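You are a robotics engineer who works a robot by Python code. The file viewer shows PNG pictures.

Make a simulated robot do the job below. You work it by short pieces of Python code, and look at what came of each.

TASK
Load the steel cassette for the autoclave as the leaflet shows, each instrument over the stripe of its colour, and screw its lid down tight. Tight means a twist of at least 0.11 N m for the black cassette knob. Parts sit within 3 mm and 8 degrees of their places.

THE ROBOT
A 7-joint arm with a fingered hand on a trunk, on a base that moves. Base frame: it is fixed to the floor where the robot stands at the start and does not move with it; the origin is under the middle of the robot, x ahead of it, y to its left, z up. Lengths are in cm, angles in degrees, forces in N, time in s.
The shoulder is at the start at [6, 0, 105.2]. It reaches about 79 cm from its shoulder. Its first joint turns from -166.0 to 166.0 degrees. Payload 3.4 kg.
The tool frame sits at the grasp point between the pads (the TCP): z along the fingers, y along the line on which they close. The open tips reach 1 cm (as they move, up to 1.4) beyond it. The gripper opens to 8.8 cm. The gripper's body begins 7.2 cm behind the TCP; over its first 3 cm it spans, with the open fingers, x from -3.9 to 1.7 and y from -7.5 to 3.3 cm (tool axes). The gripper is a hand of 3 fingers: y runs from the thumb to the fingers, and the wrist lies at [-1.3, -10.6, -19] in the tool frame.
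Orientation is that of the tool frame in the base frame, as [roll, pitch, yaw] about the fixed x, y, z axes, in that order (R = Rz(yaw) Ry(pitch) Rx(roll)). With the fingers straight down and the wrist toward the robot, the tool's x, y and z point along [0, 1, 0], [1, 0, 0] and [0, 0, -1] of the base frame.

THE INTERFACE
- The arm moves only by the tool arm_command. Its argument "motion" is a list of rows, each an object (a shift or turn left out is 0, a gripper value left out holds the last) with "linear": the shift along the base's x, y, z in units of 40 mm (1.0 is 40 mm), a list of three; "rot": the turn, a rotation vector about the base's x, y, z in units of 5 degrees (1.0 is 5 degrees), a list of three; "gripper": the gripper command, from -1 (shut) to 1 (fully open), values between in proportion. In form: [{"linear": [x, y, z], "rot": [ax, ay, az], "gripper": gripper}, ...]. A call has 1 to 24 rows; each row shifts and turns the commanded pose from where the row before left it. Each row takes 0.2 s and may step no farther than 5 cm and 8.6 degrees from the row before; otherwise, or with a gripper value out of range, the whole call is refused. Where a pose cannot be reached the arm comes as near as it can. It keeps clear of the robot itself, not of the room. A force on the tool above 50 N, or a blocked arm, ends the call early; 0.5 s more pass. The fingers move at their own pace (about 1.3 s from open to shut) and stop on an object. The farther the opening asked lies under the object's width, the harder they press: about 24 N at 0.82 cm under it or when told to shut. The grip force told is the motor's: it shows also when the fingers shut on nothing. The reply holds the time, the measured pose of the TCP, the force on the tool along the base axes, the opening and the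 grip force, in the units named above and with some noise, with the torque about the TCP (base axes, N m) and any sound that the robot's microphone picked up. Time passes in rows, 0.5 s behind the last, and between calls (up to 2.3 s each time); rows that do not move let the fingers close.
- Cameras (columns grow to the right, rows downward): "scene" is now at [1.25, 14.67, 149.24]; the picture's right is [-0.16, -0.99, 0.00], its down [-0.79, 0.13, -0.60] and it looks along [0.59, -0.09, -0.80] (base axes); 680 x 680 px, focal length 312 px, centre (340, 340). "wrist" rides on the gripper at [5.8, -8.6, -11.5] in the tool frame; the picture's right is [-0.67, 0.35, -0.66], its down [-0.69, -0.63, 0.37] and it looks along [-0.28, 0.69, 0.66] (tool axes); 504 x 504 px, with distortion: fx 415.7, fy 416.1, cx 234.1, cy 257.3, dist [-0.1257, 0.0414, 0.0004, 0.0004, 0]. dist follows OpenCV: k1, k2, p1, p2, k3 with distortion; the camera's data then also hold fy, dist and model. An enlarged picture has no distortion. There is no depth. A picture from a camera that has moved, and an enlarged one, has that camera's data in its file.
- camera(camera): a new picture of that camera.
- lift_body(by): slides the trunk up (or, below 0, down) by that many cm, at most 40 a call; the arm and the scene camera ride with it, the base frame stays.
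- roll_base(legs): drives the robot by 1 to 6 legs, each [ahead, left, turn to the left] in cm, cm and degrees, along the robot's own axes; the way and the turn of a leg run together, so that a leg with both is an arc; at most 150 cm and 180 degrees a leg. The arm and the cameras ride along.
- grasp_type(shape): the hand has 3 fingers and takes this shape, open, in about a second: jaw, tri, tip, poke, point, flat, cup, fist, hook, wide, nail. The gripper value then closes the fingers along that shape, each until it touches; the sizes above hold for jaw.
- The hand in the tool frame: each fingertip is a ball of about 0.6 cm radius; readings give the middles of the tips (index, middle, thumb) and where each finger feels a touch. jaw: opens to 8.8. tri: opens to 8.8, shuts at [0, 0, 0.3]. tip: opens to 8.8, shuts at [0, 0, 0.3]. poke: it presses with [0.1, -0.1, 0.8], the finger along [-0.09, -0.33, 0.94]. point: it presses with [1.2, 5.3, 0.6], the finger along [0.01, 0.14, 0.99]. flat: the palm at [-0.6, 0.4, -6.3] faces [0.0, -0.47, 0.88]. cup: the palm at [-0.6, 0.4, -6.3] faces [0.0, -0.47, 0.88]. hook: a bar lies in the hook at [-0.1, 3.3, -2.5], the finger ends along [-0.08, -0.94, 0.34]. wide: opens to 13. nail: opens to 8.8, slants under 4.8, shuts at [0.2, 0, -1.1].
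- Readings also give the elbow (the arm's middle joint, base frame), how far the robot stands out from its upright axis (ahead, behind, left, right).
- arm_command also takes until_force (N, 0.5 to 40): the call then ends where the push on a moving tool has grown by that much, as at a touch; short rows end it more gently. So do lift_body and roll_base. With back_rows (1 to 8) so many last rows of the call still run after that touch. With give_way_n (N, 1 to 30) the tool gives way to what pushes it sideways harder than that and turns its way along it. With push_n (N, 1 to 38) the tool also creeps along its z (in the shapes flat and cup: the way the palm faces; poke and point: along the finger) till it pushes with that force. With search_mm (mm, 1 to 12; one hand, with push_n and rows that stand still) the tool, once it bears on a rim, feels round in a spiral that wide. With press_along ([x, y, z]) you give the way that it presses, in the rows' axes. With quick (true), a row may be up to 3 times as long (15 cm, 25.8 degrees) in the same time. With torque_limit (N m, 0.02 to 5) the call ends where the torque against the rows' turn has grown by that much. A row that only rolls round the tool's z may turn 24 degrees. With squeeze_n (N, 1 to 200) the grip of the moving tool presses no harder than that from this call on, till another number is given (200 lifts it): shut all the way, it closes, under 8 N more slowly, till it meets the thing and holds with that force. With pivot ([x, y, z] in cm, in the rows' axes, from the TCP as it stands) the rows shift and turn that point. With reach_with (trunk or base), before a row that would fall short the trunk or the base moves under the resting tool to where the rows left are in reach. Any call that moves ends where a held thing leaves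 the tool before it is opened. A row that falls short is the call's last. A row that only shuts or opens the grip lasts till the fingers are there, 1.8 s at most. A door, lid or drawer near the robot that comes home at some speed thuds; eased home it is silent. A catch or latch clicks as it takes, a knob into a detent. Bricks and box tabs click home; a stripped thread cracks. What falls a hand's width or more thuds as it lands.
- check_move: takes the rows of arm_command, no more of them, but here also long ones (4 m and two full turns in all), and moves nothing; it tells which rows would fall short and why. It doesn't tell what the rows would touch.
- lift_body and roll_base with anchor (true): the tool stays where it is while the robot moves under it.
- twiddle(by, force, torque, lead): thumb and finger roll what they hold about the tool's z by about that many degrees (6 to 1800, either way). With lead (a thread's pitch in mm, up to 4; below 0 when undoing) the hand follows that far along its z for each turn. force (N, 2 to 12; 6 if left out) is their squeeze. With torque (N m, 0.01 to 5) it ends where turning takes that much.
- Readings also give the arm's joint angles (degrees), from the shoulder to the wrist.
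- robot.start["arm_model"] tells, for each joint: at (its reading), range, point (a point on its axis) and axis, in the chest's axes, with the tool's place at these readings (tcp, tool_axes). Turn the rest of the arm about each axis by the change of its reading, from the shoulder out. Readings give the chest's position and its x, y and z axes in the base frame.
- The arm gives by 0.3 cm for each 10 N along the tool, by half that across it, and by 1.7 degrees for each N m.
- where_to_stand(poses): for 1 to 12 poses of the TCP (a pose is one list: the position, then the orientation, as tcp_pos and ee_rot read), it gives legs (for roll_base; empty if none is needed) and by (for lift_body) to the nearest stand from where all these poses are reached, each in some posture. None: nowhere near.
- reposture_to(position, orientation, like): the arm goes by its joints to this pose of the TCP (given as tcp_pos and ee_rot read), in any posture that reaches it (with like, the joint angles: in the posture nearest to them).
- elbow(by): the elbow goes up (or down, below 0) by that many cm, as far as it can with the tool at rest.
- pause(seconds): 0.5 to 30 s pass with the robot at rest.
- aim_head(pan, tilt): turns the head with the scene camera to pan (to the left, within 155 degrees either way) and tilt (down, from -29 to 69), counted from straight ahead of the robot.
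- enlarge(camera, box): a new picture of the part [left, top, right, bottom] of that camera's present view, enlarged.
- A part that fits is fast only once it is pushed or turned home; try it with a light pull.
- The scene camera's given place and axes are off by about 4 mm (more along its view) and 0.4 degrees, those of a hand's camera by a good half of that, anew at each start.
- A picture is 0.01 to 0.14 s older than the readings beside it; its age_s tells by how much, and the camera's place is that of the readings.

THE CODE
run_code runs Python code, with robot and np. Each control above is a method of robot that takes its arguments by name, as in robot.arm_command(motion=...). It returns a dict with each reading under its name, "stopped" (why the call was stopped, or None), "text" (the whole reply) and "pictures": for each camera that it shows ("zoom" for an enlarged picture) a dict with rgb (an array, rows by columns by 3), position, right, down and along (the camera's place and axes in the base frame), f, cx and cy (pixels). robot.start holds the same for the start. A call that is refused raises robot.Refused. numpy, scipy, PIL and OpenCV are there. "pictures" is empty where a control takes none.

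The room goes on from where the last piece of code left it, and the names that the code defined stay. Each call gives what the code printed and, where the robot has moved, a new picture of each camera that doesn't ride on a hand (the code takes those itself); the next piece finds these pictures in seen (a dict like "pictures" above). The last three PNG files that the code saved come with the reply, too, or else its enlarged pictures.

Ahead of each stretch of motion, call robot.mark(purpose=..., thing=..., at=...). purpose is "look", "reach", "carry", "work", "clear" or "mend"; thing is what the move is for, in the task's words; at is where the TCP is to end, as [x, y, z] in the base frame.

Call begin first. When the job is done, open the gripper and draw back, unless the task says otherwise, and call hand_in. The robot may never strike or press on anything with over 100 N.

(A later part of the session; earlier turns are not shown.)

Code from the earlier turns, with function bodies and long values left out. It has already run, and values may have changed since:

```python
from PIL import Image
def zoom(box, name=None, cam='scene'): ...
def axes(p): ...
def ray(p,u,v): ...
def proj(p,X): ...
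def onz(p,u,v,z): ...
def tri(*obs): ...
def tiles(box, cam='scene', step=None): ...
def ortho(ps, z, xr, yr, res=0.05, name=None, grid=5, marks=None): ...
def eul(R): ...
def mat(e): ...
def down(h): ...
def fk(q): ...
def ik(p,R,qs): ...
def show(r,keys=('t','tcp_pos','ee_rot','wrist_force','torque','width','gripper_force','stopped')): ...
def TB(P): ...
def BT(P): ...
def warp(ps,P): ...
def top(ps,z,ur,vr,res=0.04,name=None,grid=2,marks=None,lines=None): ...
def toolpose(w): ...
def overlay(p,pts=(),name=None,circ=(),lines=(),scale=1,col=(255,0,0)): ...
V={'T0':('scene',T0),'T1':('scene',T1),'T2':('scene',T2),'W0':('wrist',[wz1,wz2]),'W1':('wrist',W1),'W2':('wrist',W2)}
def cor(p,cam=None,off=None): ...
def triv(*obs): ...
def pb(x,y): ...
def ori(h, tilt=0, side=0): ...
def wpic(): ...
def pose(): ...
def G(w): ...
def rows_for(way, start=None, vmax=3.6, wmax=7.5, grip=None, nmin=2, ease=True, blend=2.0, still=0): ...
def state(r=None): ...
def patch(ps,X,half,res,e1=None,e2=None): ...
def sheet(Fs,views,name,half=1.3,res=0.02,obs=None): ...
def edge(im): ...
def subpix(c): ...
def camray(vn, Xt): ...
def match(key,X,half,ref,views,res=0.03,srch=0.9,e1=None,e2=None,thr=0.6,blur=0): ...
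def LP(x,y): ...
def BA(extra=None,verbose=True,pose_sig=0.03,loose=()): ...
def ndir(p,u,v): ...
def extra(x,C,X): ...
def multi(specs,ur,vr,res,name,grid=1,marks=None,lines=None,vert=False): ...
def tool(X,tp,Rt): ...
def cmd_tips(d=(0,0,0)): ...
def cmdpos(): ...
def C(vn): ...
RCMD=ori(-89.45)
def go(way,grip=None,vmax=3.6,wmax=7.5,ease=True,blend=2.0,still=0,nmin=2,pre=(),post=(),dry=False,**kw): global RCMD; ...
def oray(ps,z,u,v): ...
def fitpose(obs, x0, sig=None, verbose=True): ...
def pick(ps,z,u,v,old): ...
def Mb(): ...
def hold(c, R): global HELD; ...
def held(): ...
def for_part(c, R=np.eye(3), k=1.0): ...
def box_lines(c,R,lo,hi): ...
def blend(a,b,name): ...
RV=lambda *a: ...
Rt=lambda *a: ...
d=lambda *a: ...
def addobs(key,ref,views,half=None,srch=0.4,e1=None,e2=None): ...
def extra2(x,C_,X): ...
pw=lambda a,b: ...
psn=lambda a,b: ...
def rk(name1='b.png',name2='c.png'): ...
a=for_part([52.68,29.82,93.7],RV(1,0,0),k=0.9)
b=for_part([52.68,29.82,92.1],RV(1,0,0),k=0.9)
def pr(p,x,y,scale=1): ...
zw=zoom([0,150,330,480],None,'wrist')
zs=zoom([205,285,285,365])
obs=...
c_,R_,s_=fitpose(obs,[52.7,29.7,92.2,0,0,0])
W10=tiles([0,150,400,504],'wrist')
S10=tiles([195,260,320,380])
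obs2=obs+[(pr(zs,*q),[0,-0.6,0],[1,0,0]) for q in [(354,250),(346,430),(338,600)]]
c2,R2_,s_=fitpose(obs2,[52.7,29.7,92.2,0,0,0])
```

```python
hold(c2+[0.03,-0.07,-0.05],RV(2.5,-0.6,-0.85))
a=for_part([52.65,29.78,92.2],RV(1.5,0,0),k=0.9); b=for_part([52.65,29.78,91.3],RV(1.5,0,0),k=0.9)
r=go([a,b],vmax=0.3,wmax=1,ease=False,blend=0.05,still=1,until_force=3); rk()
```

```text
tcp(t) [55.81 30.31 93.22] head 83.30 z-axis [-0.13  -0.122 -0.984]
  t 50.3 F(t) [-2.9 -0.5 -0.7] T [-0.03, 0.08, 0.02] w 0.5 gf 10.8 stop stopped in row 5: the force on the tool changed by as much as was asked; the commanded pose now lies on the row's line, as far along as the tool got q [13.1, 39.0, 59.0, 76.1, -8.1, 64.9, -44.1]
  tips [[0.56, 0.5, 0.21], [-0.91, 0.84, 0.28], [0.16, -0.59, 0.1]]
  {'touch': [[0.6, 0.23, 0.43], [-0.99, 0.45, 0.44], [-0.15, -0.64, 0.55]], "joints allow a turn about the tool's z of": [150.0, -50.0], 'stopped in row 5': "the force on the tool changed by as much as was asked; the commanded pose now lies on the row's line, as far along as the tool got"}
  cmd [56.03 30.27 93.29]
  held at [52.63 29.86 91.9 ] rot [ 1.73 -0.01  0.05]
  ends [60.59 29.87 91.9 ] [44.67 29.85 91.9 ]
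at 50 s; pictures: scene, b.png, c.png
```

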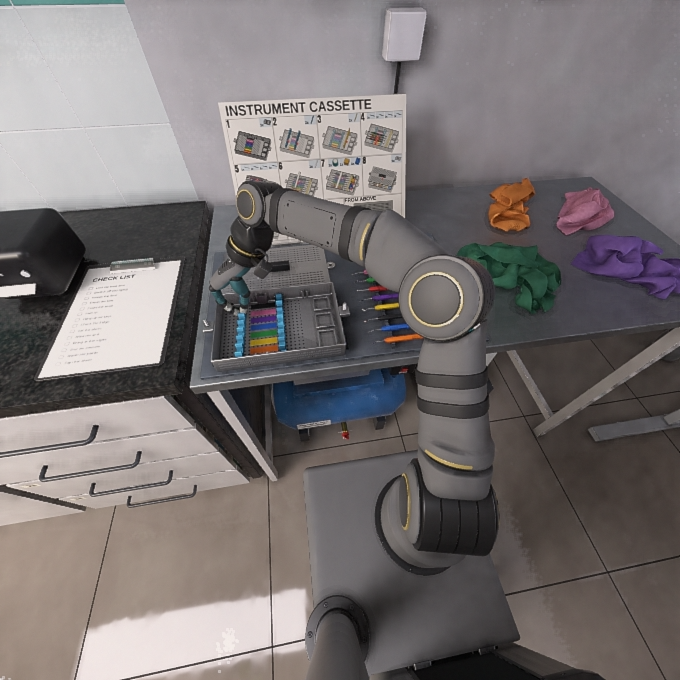

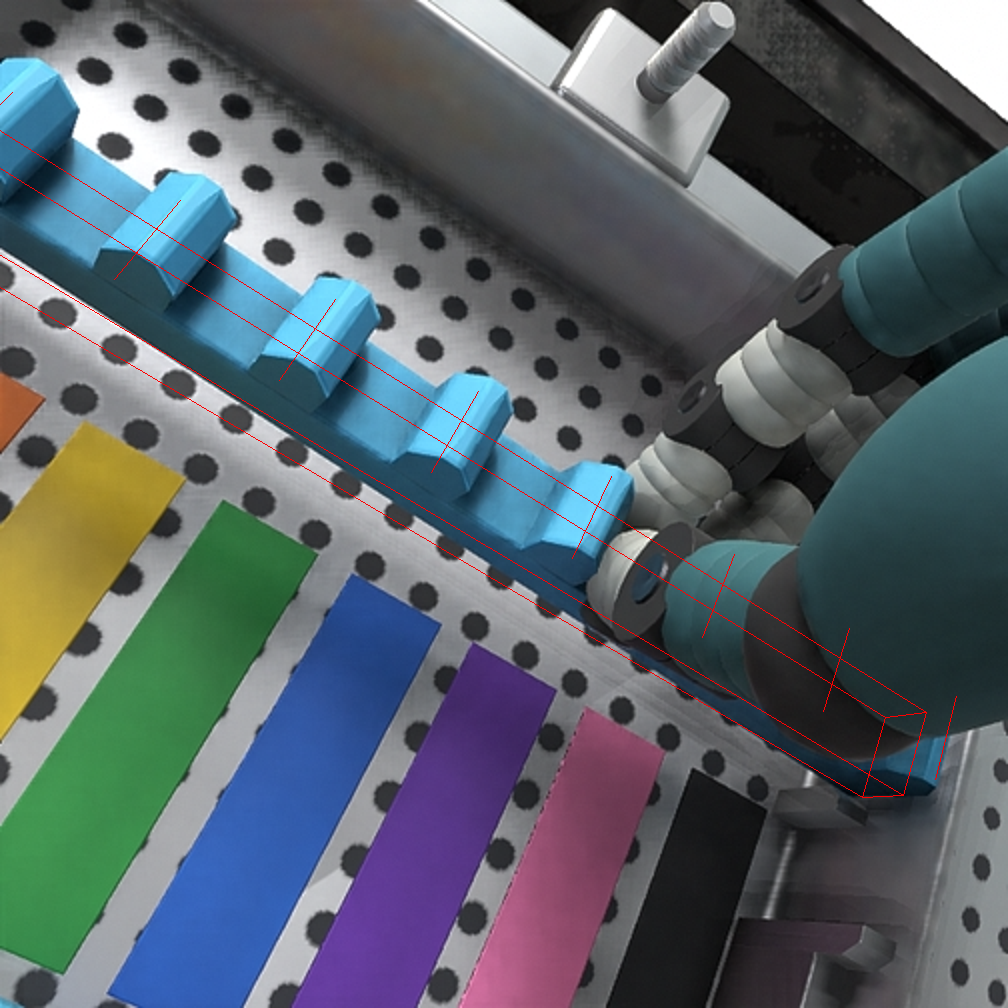

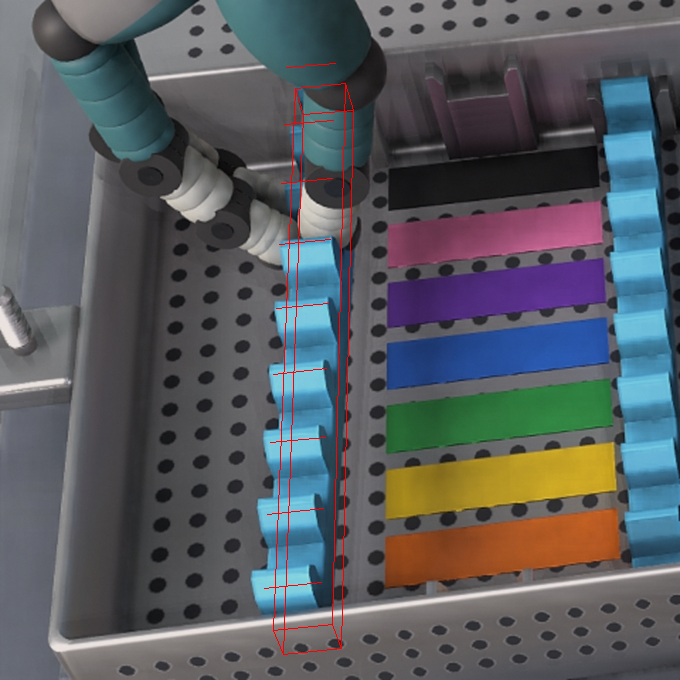

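```python
zw=zoom([0,150,330,480],None,'wrist'); zs=zoom([205,285,285,365])
obs=[]
for k,rr,l in [(-2,(137,248),(193,175)),(-1,(296,357),(342,279)),(0,(443,455),(481,376)),(1,(578,543),(607,465))]:
    obs+=[(pr(zw,*l,2),[1.9*k,0.57,1.97]),(pr(zw,*rr,2),[1.9*k,-0.57,1.97])]
obs+=[(pr(zw,*q,2),[0,-0.6,0],[1,0,0]) for q in [(5,250),(300,440),(580,608)]]+[(pr(zw,930,782,2),[7.6,-0.57,1.97])]
for k,l,rr in [(-4,(251,571),(309,566)),(-3,(258,500),(314,495)),(-2,(264,431),(319,426)),(-1,(270,365),(324,360)),(0,(276,302),(329,297)),(1,(281,241),(333,236))]:
    obs+=[(pr(zs,*l),[1.9*k+0.08,0.58,1.97]),(pr(zs,*rr),[1.9*k+0.08,-0.58,1.97])]
obs+=[(pr(zs,*q),[0,-0.6,0],[1,0,0]) for q in [(352,255),(342,430),(332,600)]]
c_,R_,s_=fitpose(obs,[52.7,29.7,92.2,0,0,0]); print(c_+R_@[7.96,0,0],c_+R_@[-7.96,0,0])
zoom([222,335,252,365],'a.png'); zoom([240,370,340,470],'b.png','wrist')
multi([('W5',91.85),('W5',91.5)],(43,49),(19,29),0.015,'c.png',vert=True)
```

```text
fit [52.48 29.93 92.16  2.71  2.46 -0.62] sd [0.01 0.01 0.02 0.42 0.17 0.1 ] max res 0.164
[60.435 29.849 91.817] [44.531 30.007 92.503]
at 50 s; pictures: a.png, b.png, c.png
```

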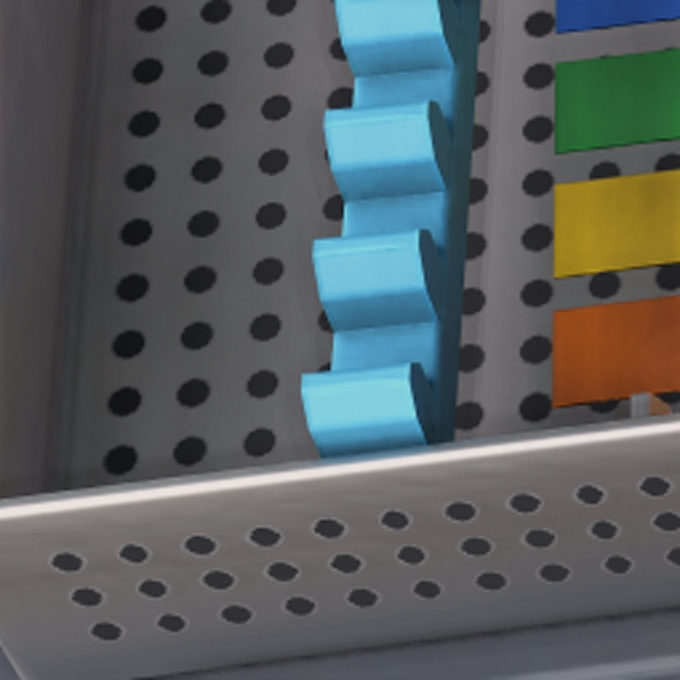

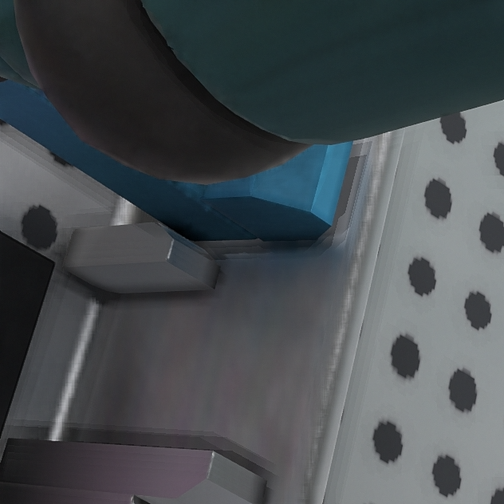

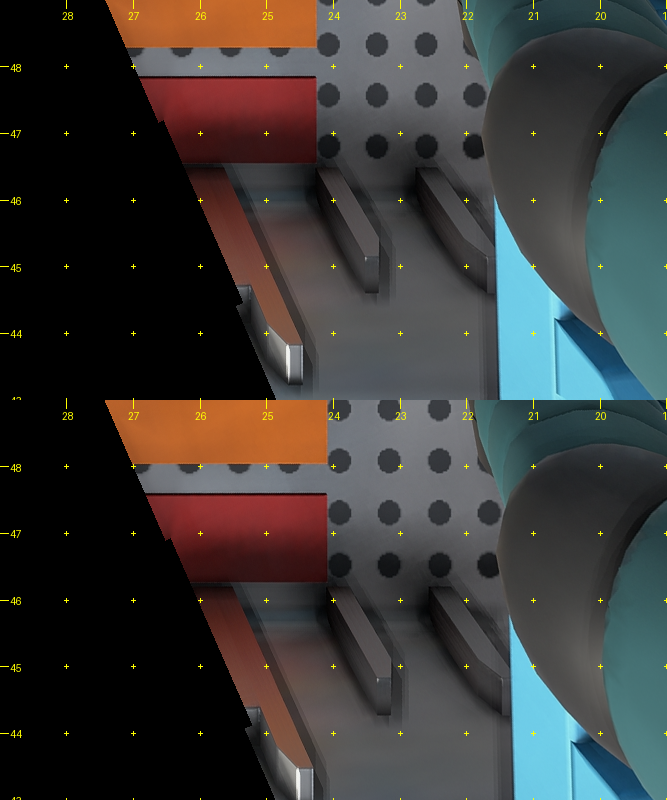

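```python
so=[o for o in obs if o[0][0][2]>130]; wo=[o for o in obs if o[0][0][2]<130]
cs,Rs_,_=fitpose(so,[52.72,29.8,92,2,2.5,0],sig=[0.01,5,5,3,0.5,5]); print(cs+Rs_@[7.96,0,0],cs+Rs_@[-7.96,0,0])
cw,Rw_,_=fitpose(wo,[52.72,29.8,cs[2],2,2.5,0],sig=[5,5,0.01,3,0.5,5]); print(cw+Rw_@[7.96,0,0],cw+Rw_@[-7.96,0,0])
W10=tiles([0,150,400,504],'wrist')
multi([('T2',90.34),(W10,90.34)],(47,62),(25,32),0.018,'a.png')
```

```text
fit [52.72 29.91 91.84  1.92  2.49 -1.15] sd [0.01 0.02 0.02 0.55 0.2  0.14] max res 0.029
[60.671 29.755 91.489] [44.769 30.061 92.185]
fit [52.58 30.13 91.84  2.18  0.9  -1.48] sd [0.01 0.02 0.01 0.65 0.31 0.19] max res 0.099
[60.534 29.929 91.715] [44.621 30.334 91.972]
at 50 s; pictures: a.png
```

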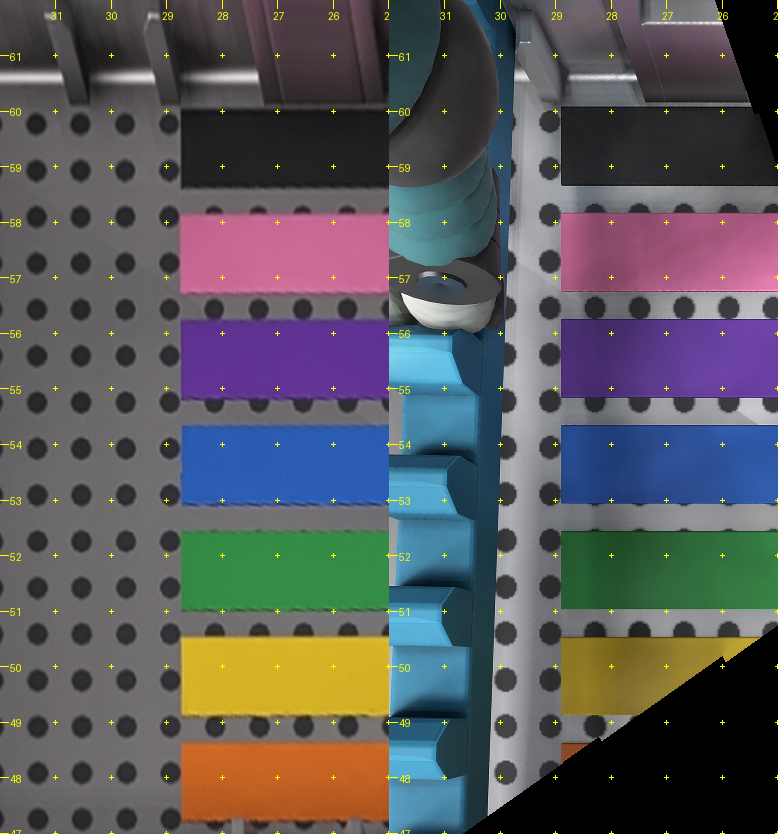

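```python
hold((cs+cw+[0,-0.15,0])/2,RV(2,1.8,-1.3))
p=BT(cmdpos()); Rt=lambda *a: Mb()@RV(*a)@Mb().T
r=go([(p+[-0.06,-0.03,0.12],Rt(0,0,0.4)@RCMD),(p+[-0.1,-0.12,0.12],Rt(0,0,1.35)@RCMD)],vmax=0.1,wmax=0.6,ease=False,blend=0.02,still=1); rk()
```

```text
tcp(t) [55.87 30.12 93.32] head 84.77 z-axis [-0.128 -0.127 -0.984]
  t 51.3 F(t) [-0.6  0.3 -0.1] T [0.0, -0.01, 0.02] w 0.43 gf 13.3 stop None q [12.9, 39.4, 59.3, 75.3, -8.2, 66.1, -45.2]
  tips [[0.51, 0.33, 0.07], [-1.01, 0.74, 0.23], [0.15, -0.57, 0.19]]
  {'touch': [[0.39, 0.25, 0.59], [-1.0, 0.49, 0.43], [-0.17, -0.6, 0.58]], "joints allow a turn about the tool's z of": [150.0, -50.0]}
  cmd [55.94 30.16 93.37]
  held at [52.72 29.68 91.95] rot [1.87 1.94 0.15]
  ends [60.67 29.7  91.68] [44.76 29.65 92.21]
at 51 s; pictures: scene, b.png, c.png
```

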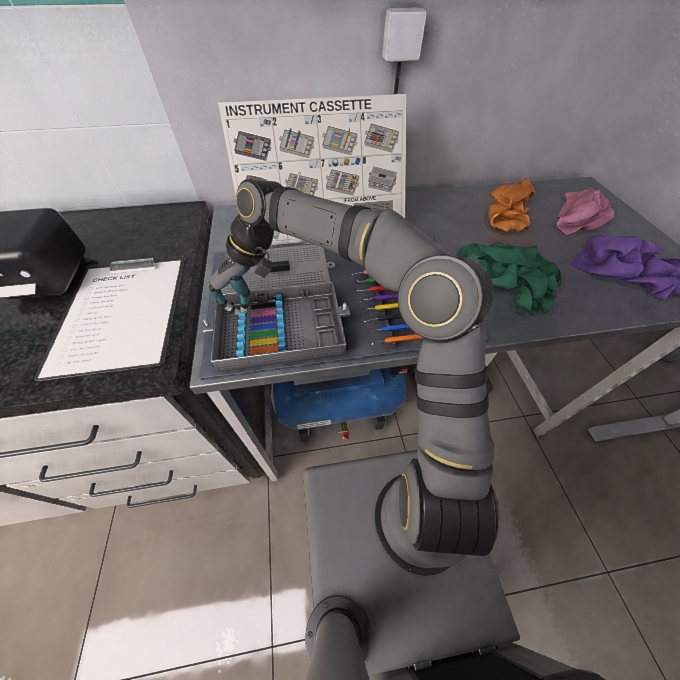

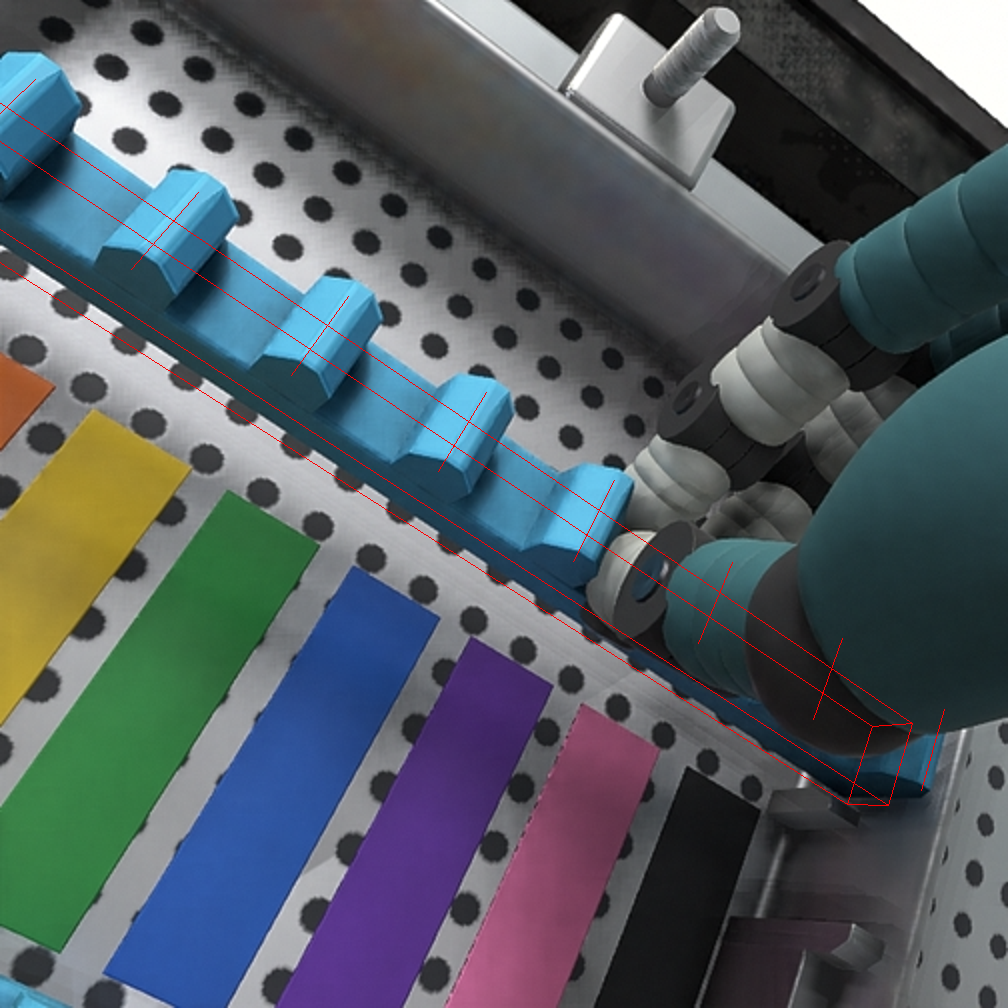

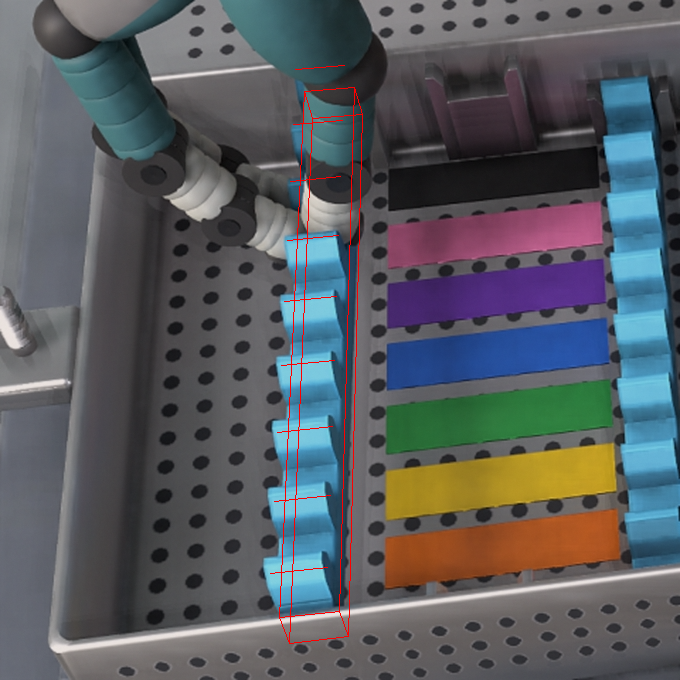

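```python
hold(np.array([52.72,29.76,92.1]),RV(2,3.2,0.1))
p=BT(cmdpos())
r=go([(p+[-0.1,0.02,-0.25],Rt(0,-3,0)@RCMD),(p+[-0.12,0.02,-0.9],None)],vmax=0.2,wmax=1.2,ease=False,blend=0.02,still=1,until_force=5); rk()
```

```text
tcp(t) [55.68 30.08 92.48] head 84.28 z-axis [-0.077 -0.129 -0.989]
  t 53.0 F(t) [0.2 0.2 0.5] T [-0.03, -0.03, -0.01] w 0.49 gf 9.4 stop None q [14.7, 37.3, 59.8, 80.2, -8.5, 61.2, -46.1]
  tips [[0.51, 0.37, 0.25], [-0.9, 0.9, 0.34], [0.15, -0.57, 0.19]]
  {'touch': [[0.27, 0.29, 0.65], [-0.95, 0.45, 0.44], [-0.27, -0.61, 0.48]], "joints allow a turn about the tool's z of": [160.0, -50.0]}
  cmd [55.81 30.17 92.55]
  held at [52.6  29.72 91.1 ] rot [1.91 0.2  0.08]
  ends [60.56 29.73 91.07] [44.64 29.71 91.13]
at 53 s; pictures: scene, b.png, c.png
```

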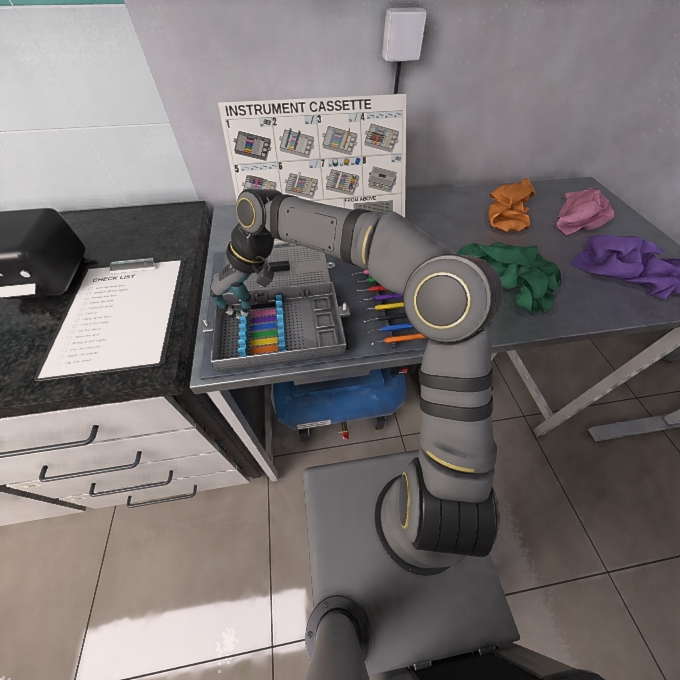

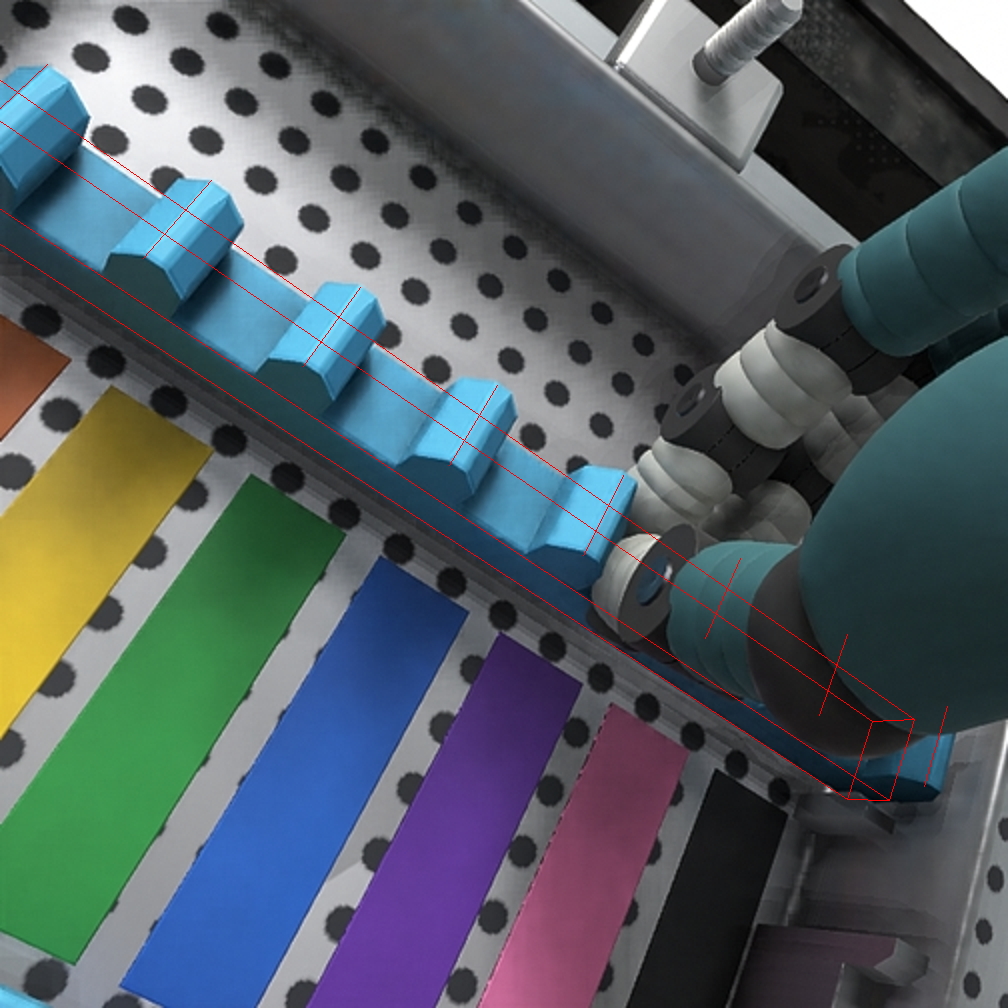

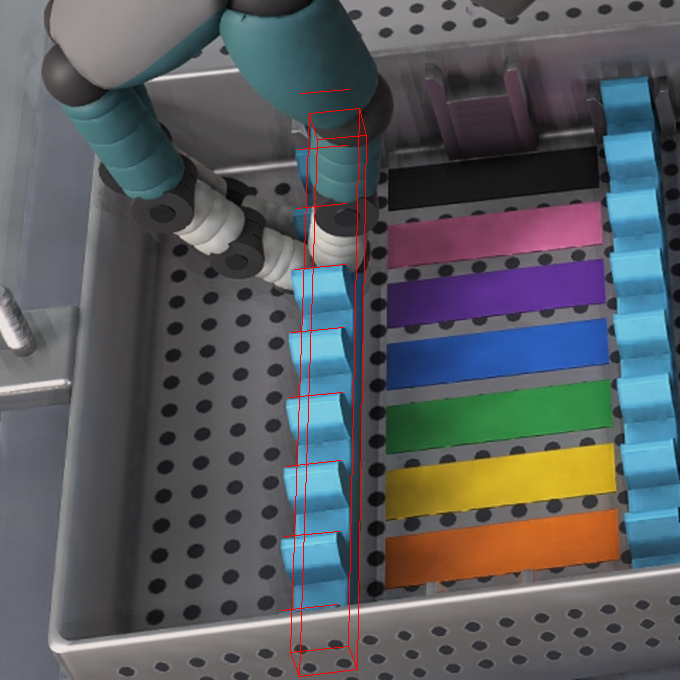

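```python
p=BT(cmdpos())
r=go([(p+[0.02,0.02,-1.15],None)],vmax=0.2,ease=False,blend=0.02,until_force=6); held()
robot.mark(purpose='clear', thing='far blue rack', at=list(TB([55.7,29.7,97])))
r=robot.arm_command(motion=[{'gripper':G(0.9),'linear':d(0,0,-0.03)},{'gripper':G(1.4),'linear':d(0,-0.1,-0.05)},{'gripper':G(2.2),'linear':d(0,-0.2,-0.08)},{}],squeeze_n=16); state(r)
zoom([0,150,330,480],'b.png','wrist'); zoom([205,285,285,365],'c.png');
```

```text
tcp(t) [55.69 30.29 91.86] head 84.44 z-axis [-0.076 -0.13  -0.989]
  t 54.9 F(t) [ 0.1 -2.2  2.1] T [-0.03, 0.0, -0.02] w 0.33 gf 12.9 stop stopped in row 6: the force on the tool changed by as much as was asked; the commanded pose now lies on the row's line, as far along as the tool got q [14.2, 37.9, 59.2, 80.5, -8.8, 60.3, -46.1]
  tips [[0.47, 0.27, 0.22], [-0.9, 0.9, 0.34], [0.15, -0.71, 0.23]]
  {'touch': [[0.25, 0.22, 0.59], [-0.99, 0.34, 0.39], [-0.32, -0.7, 0.62]], "joints allow a turn about the tool's z of": [160.0, -50.0], 'stopped in row 6': "the force on the tool changed by as much as was asked; the commanded pose now lies on the row's line, as far along as the tool got"}
  cmd [55.8  30.18 91.81]
  held at [52.61 29.92 90.47] rot [1.85 0.17 0.25]
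tcp(t) [55.87 29.69 91.53] head 84.16 z-axis [-0.077 -0.125 -0.989]
  t 56.4 F(t) [-0.3 -3.2  0.3] T [0.1, 0.0, -0.03] w 2.3 gf 0.0 stop None q [15.2, 37.8, 59.4, 81.4, -8.5, 59.6, -46.8]
  tips [[0.43, 1.77, 0.3], [-0.91, 1.69, 0.36], [-0.06, -1.92, 0.19]]
  {'touch': [None, [-0.96, 4.64, -2.57], None], "joints allow a turn about the tool's z of": [160.0, -50.0]}
at 56 s; pictures: scene, b.png, c.png
```

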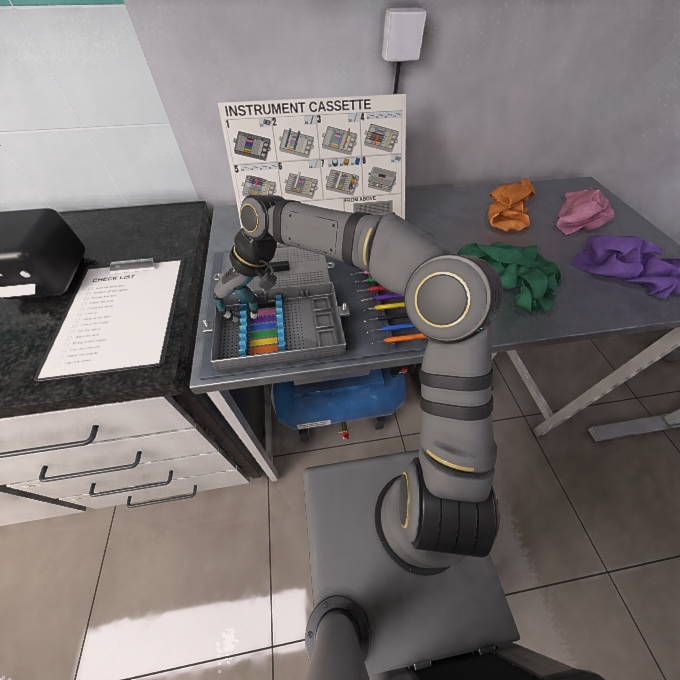

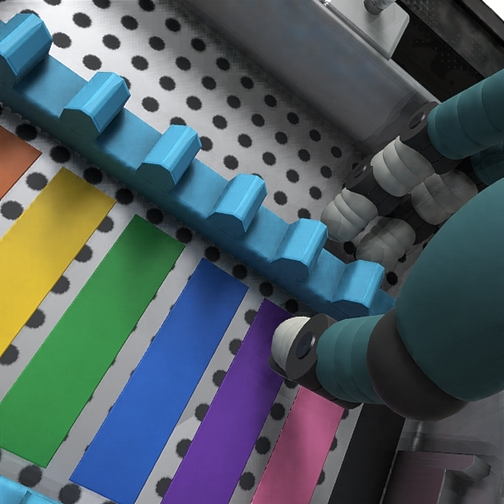

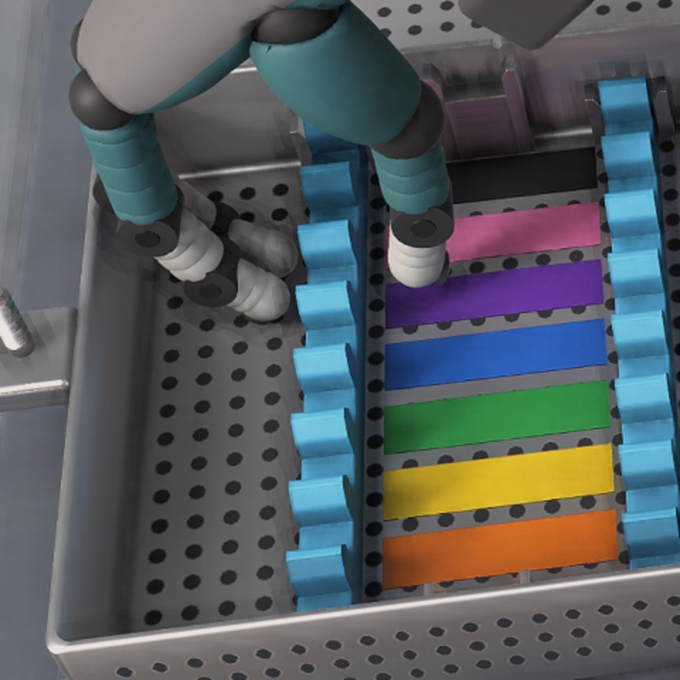

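```python
p=BT(cmdpos())
robot.mark(purpose='reach', thing='yellow divider', at=list(TB([78.3,-2.1,92.5])))
way=[(p+[0,-0.2,0.5],None),(p+[0,-0.25,4],None),((59,23,99),ori(70)),((76,-0.5,99),ori(1)),((78.3,-2.1,97),ori(-2)),((78.3,-2.1,94.6),None)]
go(way,dry=True)
r=go(way,still=1,grip=lambda s: 2.0 if s>0.3 else None)
w=wpic(); Image.fromarray(w['rgb']).save('a.png')
W11=tiles([0,60,400,504],'wrist'); S11=tiles([195,280,365,380])
multi([(W11,92.95),('T2',92.95)],(73,82),(-14,8),0.022,'b.png',vert=True)
multi([(S11,92.3)],(43,63),(10,36),0.025,'c.png')
```

```text
17 every row is in reach
fingertips at the last pose, as now bent (base frame): [[78.6, 15.1, 94.3], [78.9, 13.7, 94.3], [75.2, 14.0, 94.3]]
tcp(t) [78.26 -2.42 94.6 ] head -1.71 z-axis [ 0.007 -0.003 -1.   ]
  t 60.4 F(t) [ 0.7 -0.1  1.1] T [0.0, 0.05, 0.01] w 2.11 gf 0.1 stop None q [19.3, 44.0, 25.5, 52.1, -19.4, 49.5, 3.0]
  tips [[0.6, 1.58, 0.27], [-0.83, 1.54, 0.25], [0.01, -1.61, 0.15]]
  {"joints allow a turn about the tool's z of": [50.0, -30.0]}
  cmd [78.34 -2.17 94.57]
at 60 s; pictures: scene, a.png, b.png, c.png
```

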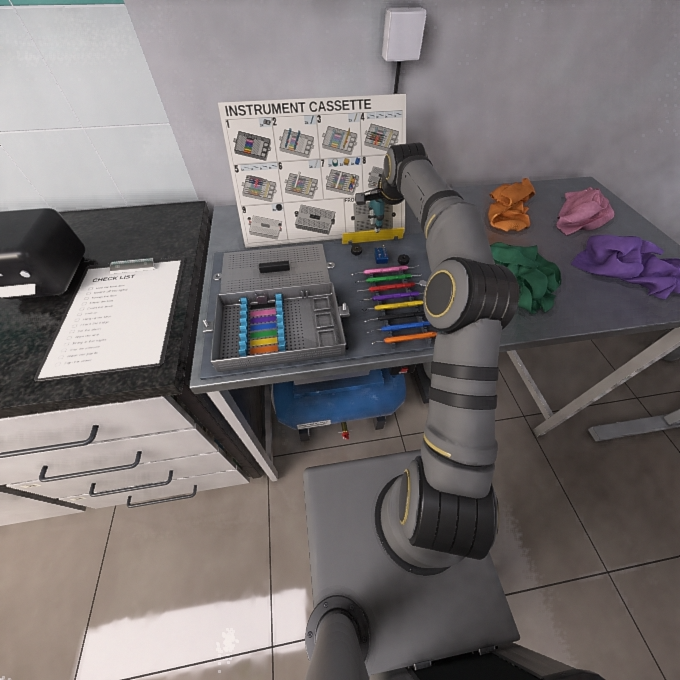

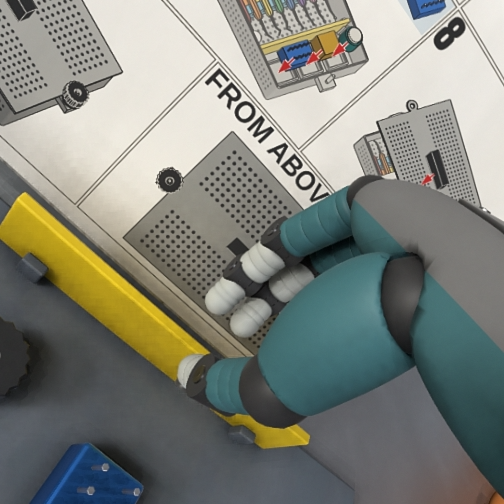

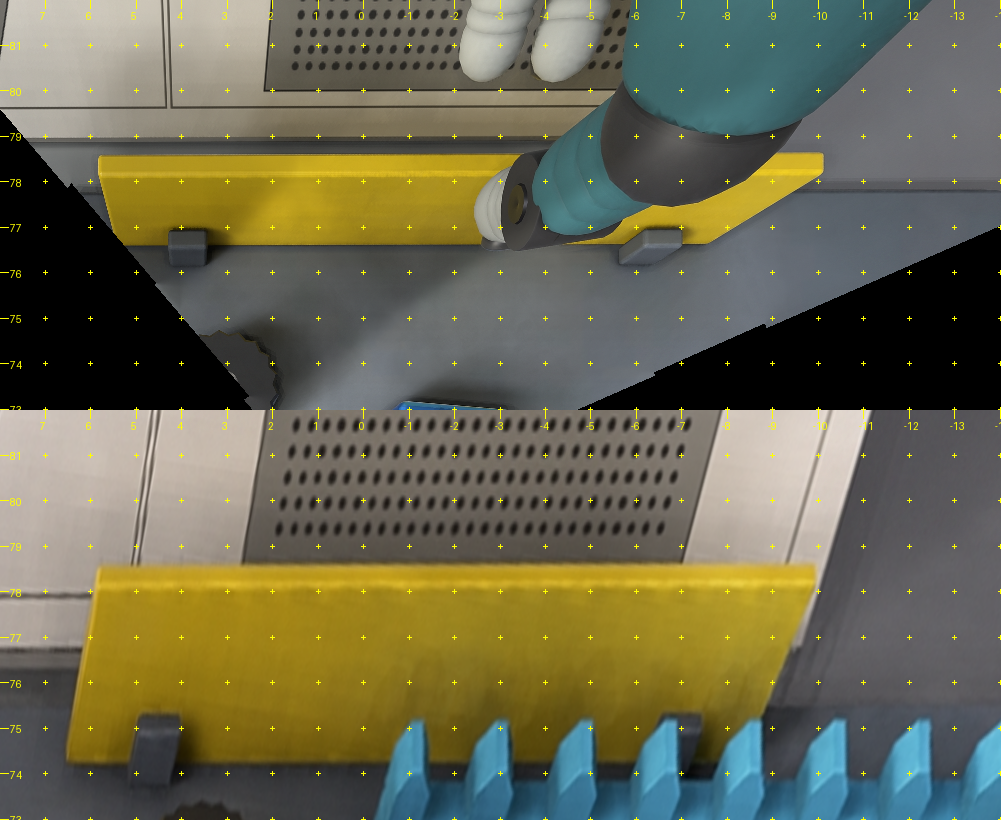

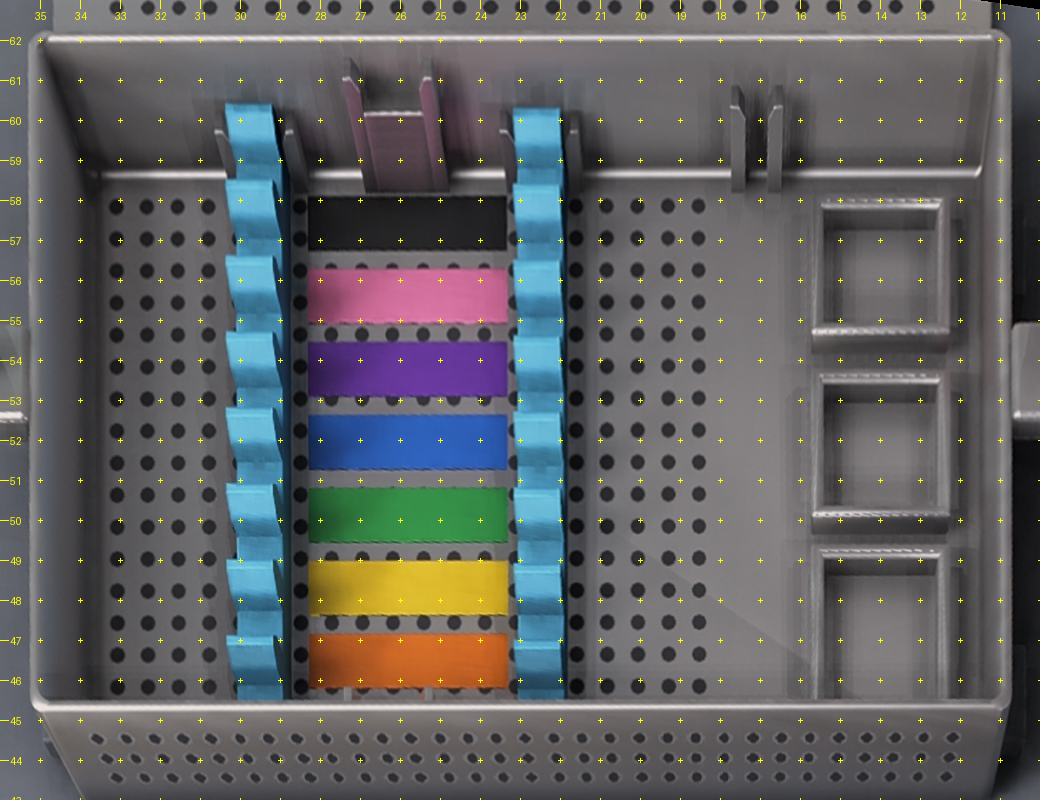

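```python
r=go([((78.33,-2.0,92.35),None)],vmax=0.8)
r=robot.arm_command(motion=[{'gripper':-1},{}],squeeze_n=20); state(r)
w=wpic(); Image.fromarray(w['rgb']).save('a.png')
W11=tiles([0,60,400,504],'wrist'); S11=tiles([320,170,430,280])
multi([(W11,92.95),(S11,92.95)],(73,82),(-14,8),0.022,'b.png',vert=True)
```

```text
tcp(t) [78.46 -2.03 92.41] head -1.83 z-axis [ 0.007 -0.003 -1.   ]
  t 61.8 F(t) [0.1 0.5 0.2] T [-0.05, -0.03, -0.01] w 2.11 gf 0.1 stop None q [19.2, 44.2, 24.9, 55.8, -19.7, 45.8, 4.0]
  tips [[0.6, 1.58, 0.27], [-0.83, 1.54, 0.25], [0.01, -1.61, 0.15]]
  {"joints allow a turn about the tool's z of": [50.0, -30.0]}
  cmd [78.32 -2.   92.37]
tcp(t) [78.52 -2.03 92.38] head -1.79 z-axis [ 0.008 -0.003 -1.   ]
  t 63.4 F(t) [ 2.7  0.1 -0.2] T [-0.01, -0.05, 0.03] w 0.16 gf 19.9 stop None q [19.2, 44.2, 24.9, 55.7, -19.7, 45.7, 3.9]
  tips [[0.39, 0.39, 0.23], [-0.88, 0.48, 0.3], [-0.1, -0.68, 0.2]]
  {'mean force': [0.8, 0.29, 0.36], 'touch': [[0.44, 0.12, 0.31], [-0.89, 0.12, 0.27], [-0.02, -0.37, 0.04]], "joints allow a turn about the tool's z of": [50.0, -30.0]}
at 63 s; pictures: scene, a.png, b.png
```

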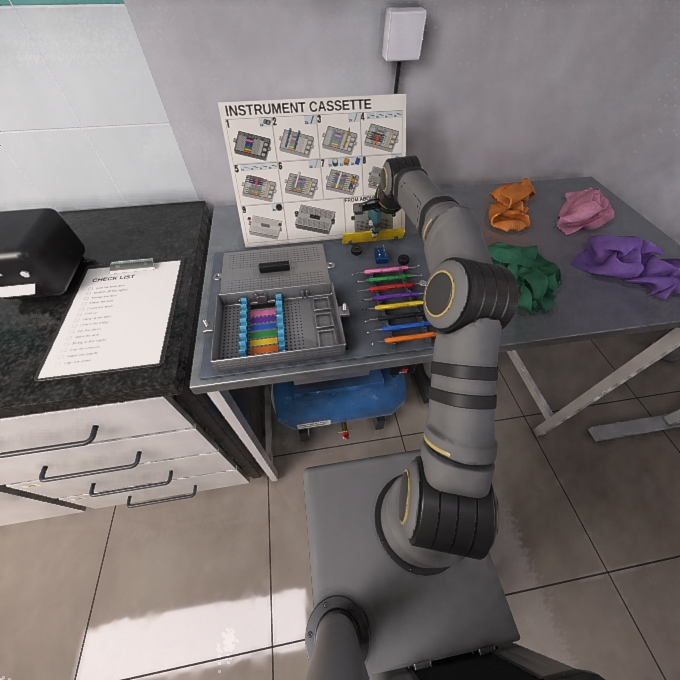

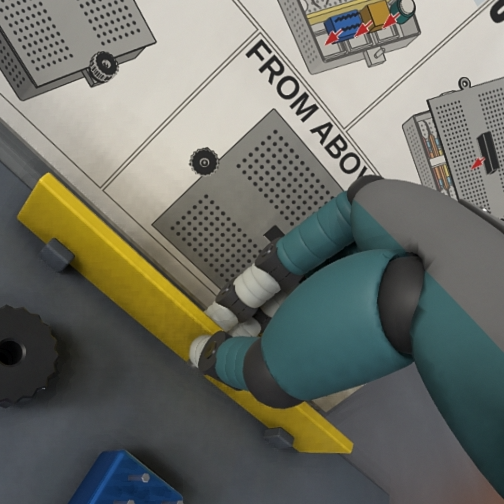

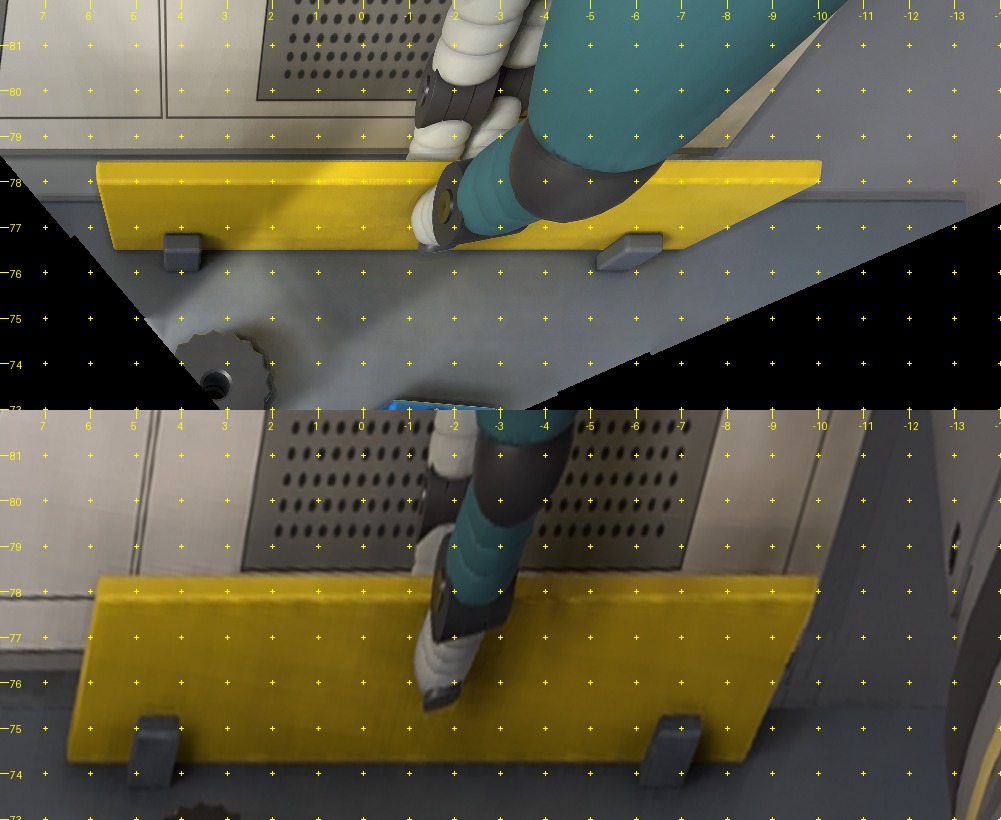

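```python
robot.mark(purpose='carry', thing='yellow divider', at=list(TB([52.7,17.0,92.7])))
hold(np.array([78.3,-2.12,90.0]),RV(0,-2,0)@RV(0,0,-90))
a=for_part([52.67,17.05,94.1],np.eye(3),k=0); print(a[0],BT(a[1][:,1]),BT(a[1][:,2]))
p=BT(cmdpos())
way=[(p+[0,0,2.5],None),(p+[-2,1,7],ori(4)),(a[0]+[1,-1,3.2],a[1]),a]
go(way,dry=True)
r=go(way,still=1); c_,R_=held()
w=wpic(); Image.fromarray(w['rgb']).save('a.png')
W12=tiles([0,60,400,504],'wrist'); S12=tiles([240,260,365,380])
multi([(S12,97.05),(W12,97.05)],(43,63),(12,23),0.022,'b.png')
multi([(S12,90.34),(W12,90.34)],(43,66),(12,30),0.028,'c.png')
```

```text
[52.578 17.352 96.467] [ 0.031  0.999 -0.027] [ 0.003 -0.027 -1.   ]
17 every row is in reach
fingertips at the last pose, as now bent (base frame): [[47.3, 28.3, 96.1], [48.6, 28.6, 96.1], [47.9, 27.2, 96.3]]
tcp(t) [52.39 17.21 96.59] head 88.26 z-axis [ 0.002 -0.023 -1.   ]
  t 67.2 F(t) [-0.2 -0.5 -0.2] T [0.02, -0.02, 0.01] w 0.09 gf 20.4 stop None q [60.6, 21.2, 80.0, 99.3, 14.2, 65.4, -76.7]
  tips [[0.45, 0.42, 0.31], [-0.99, 0.56, 0.3], [-0.1, -0.68, 0.2]]
  {'touch': [[0.48, 0.11, 0.28], [-0.98, -0.01, 0.31], [0.0, -0.43, 0.14]], "joints allow a turn about the tool's z of": [210.0, -80.0]}
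  cmd [52.52 17.31 96.45]
  held at [52.48 16.92 94.22] rot [0.21 0.07 0.05]
at 67 s; pictures: scene, a.png, b.png, c.png
```

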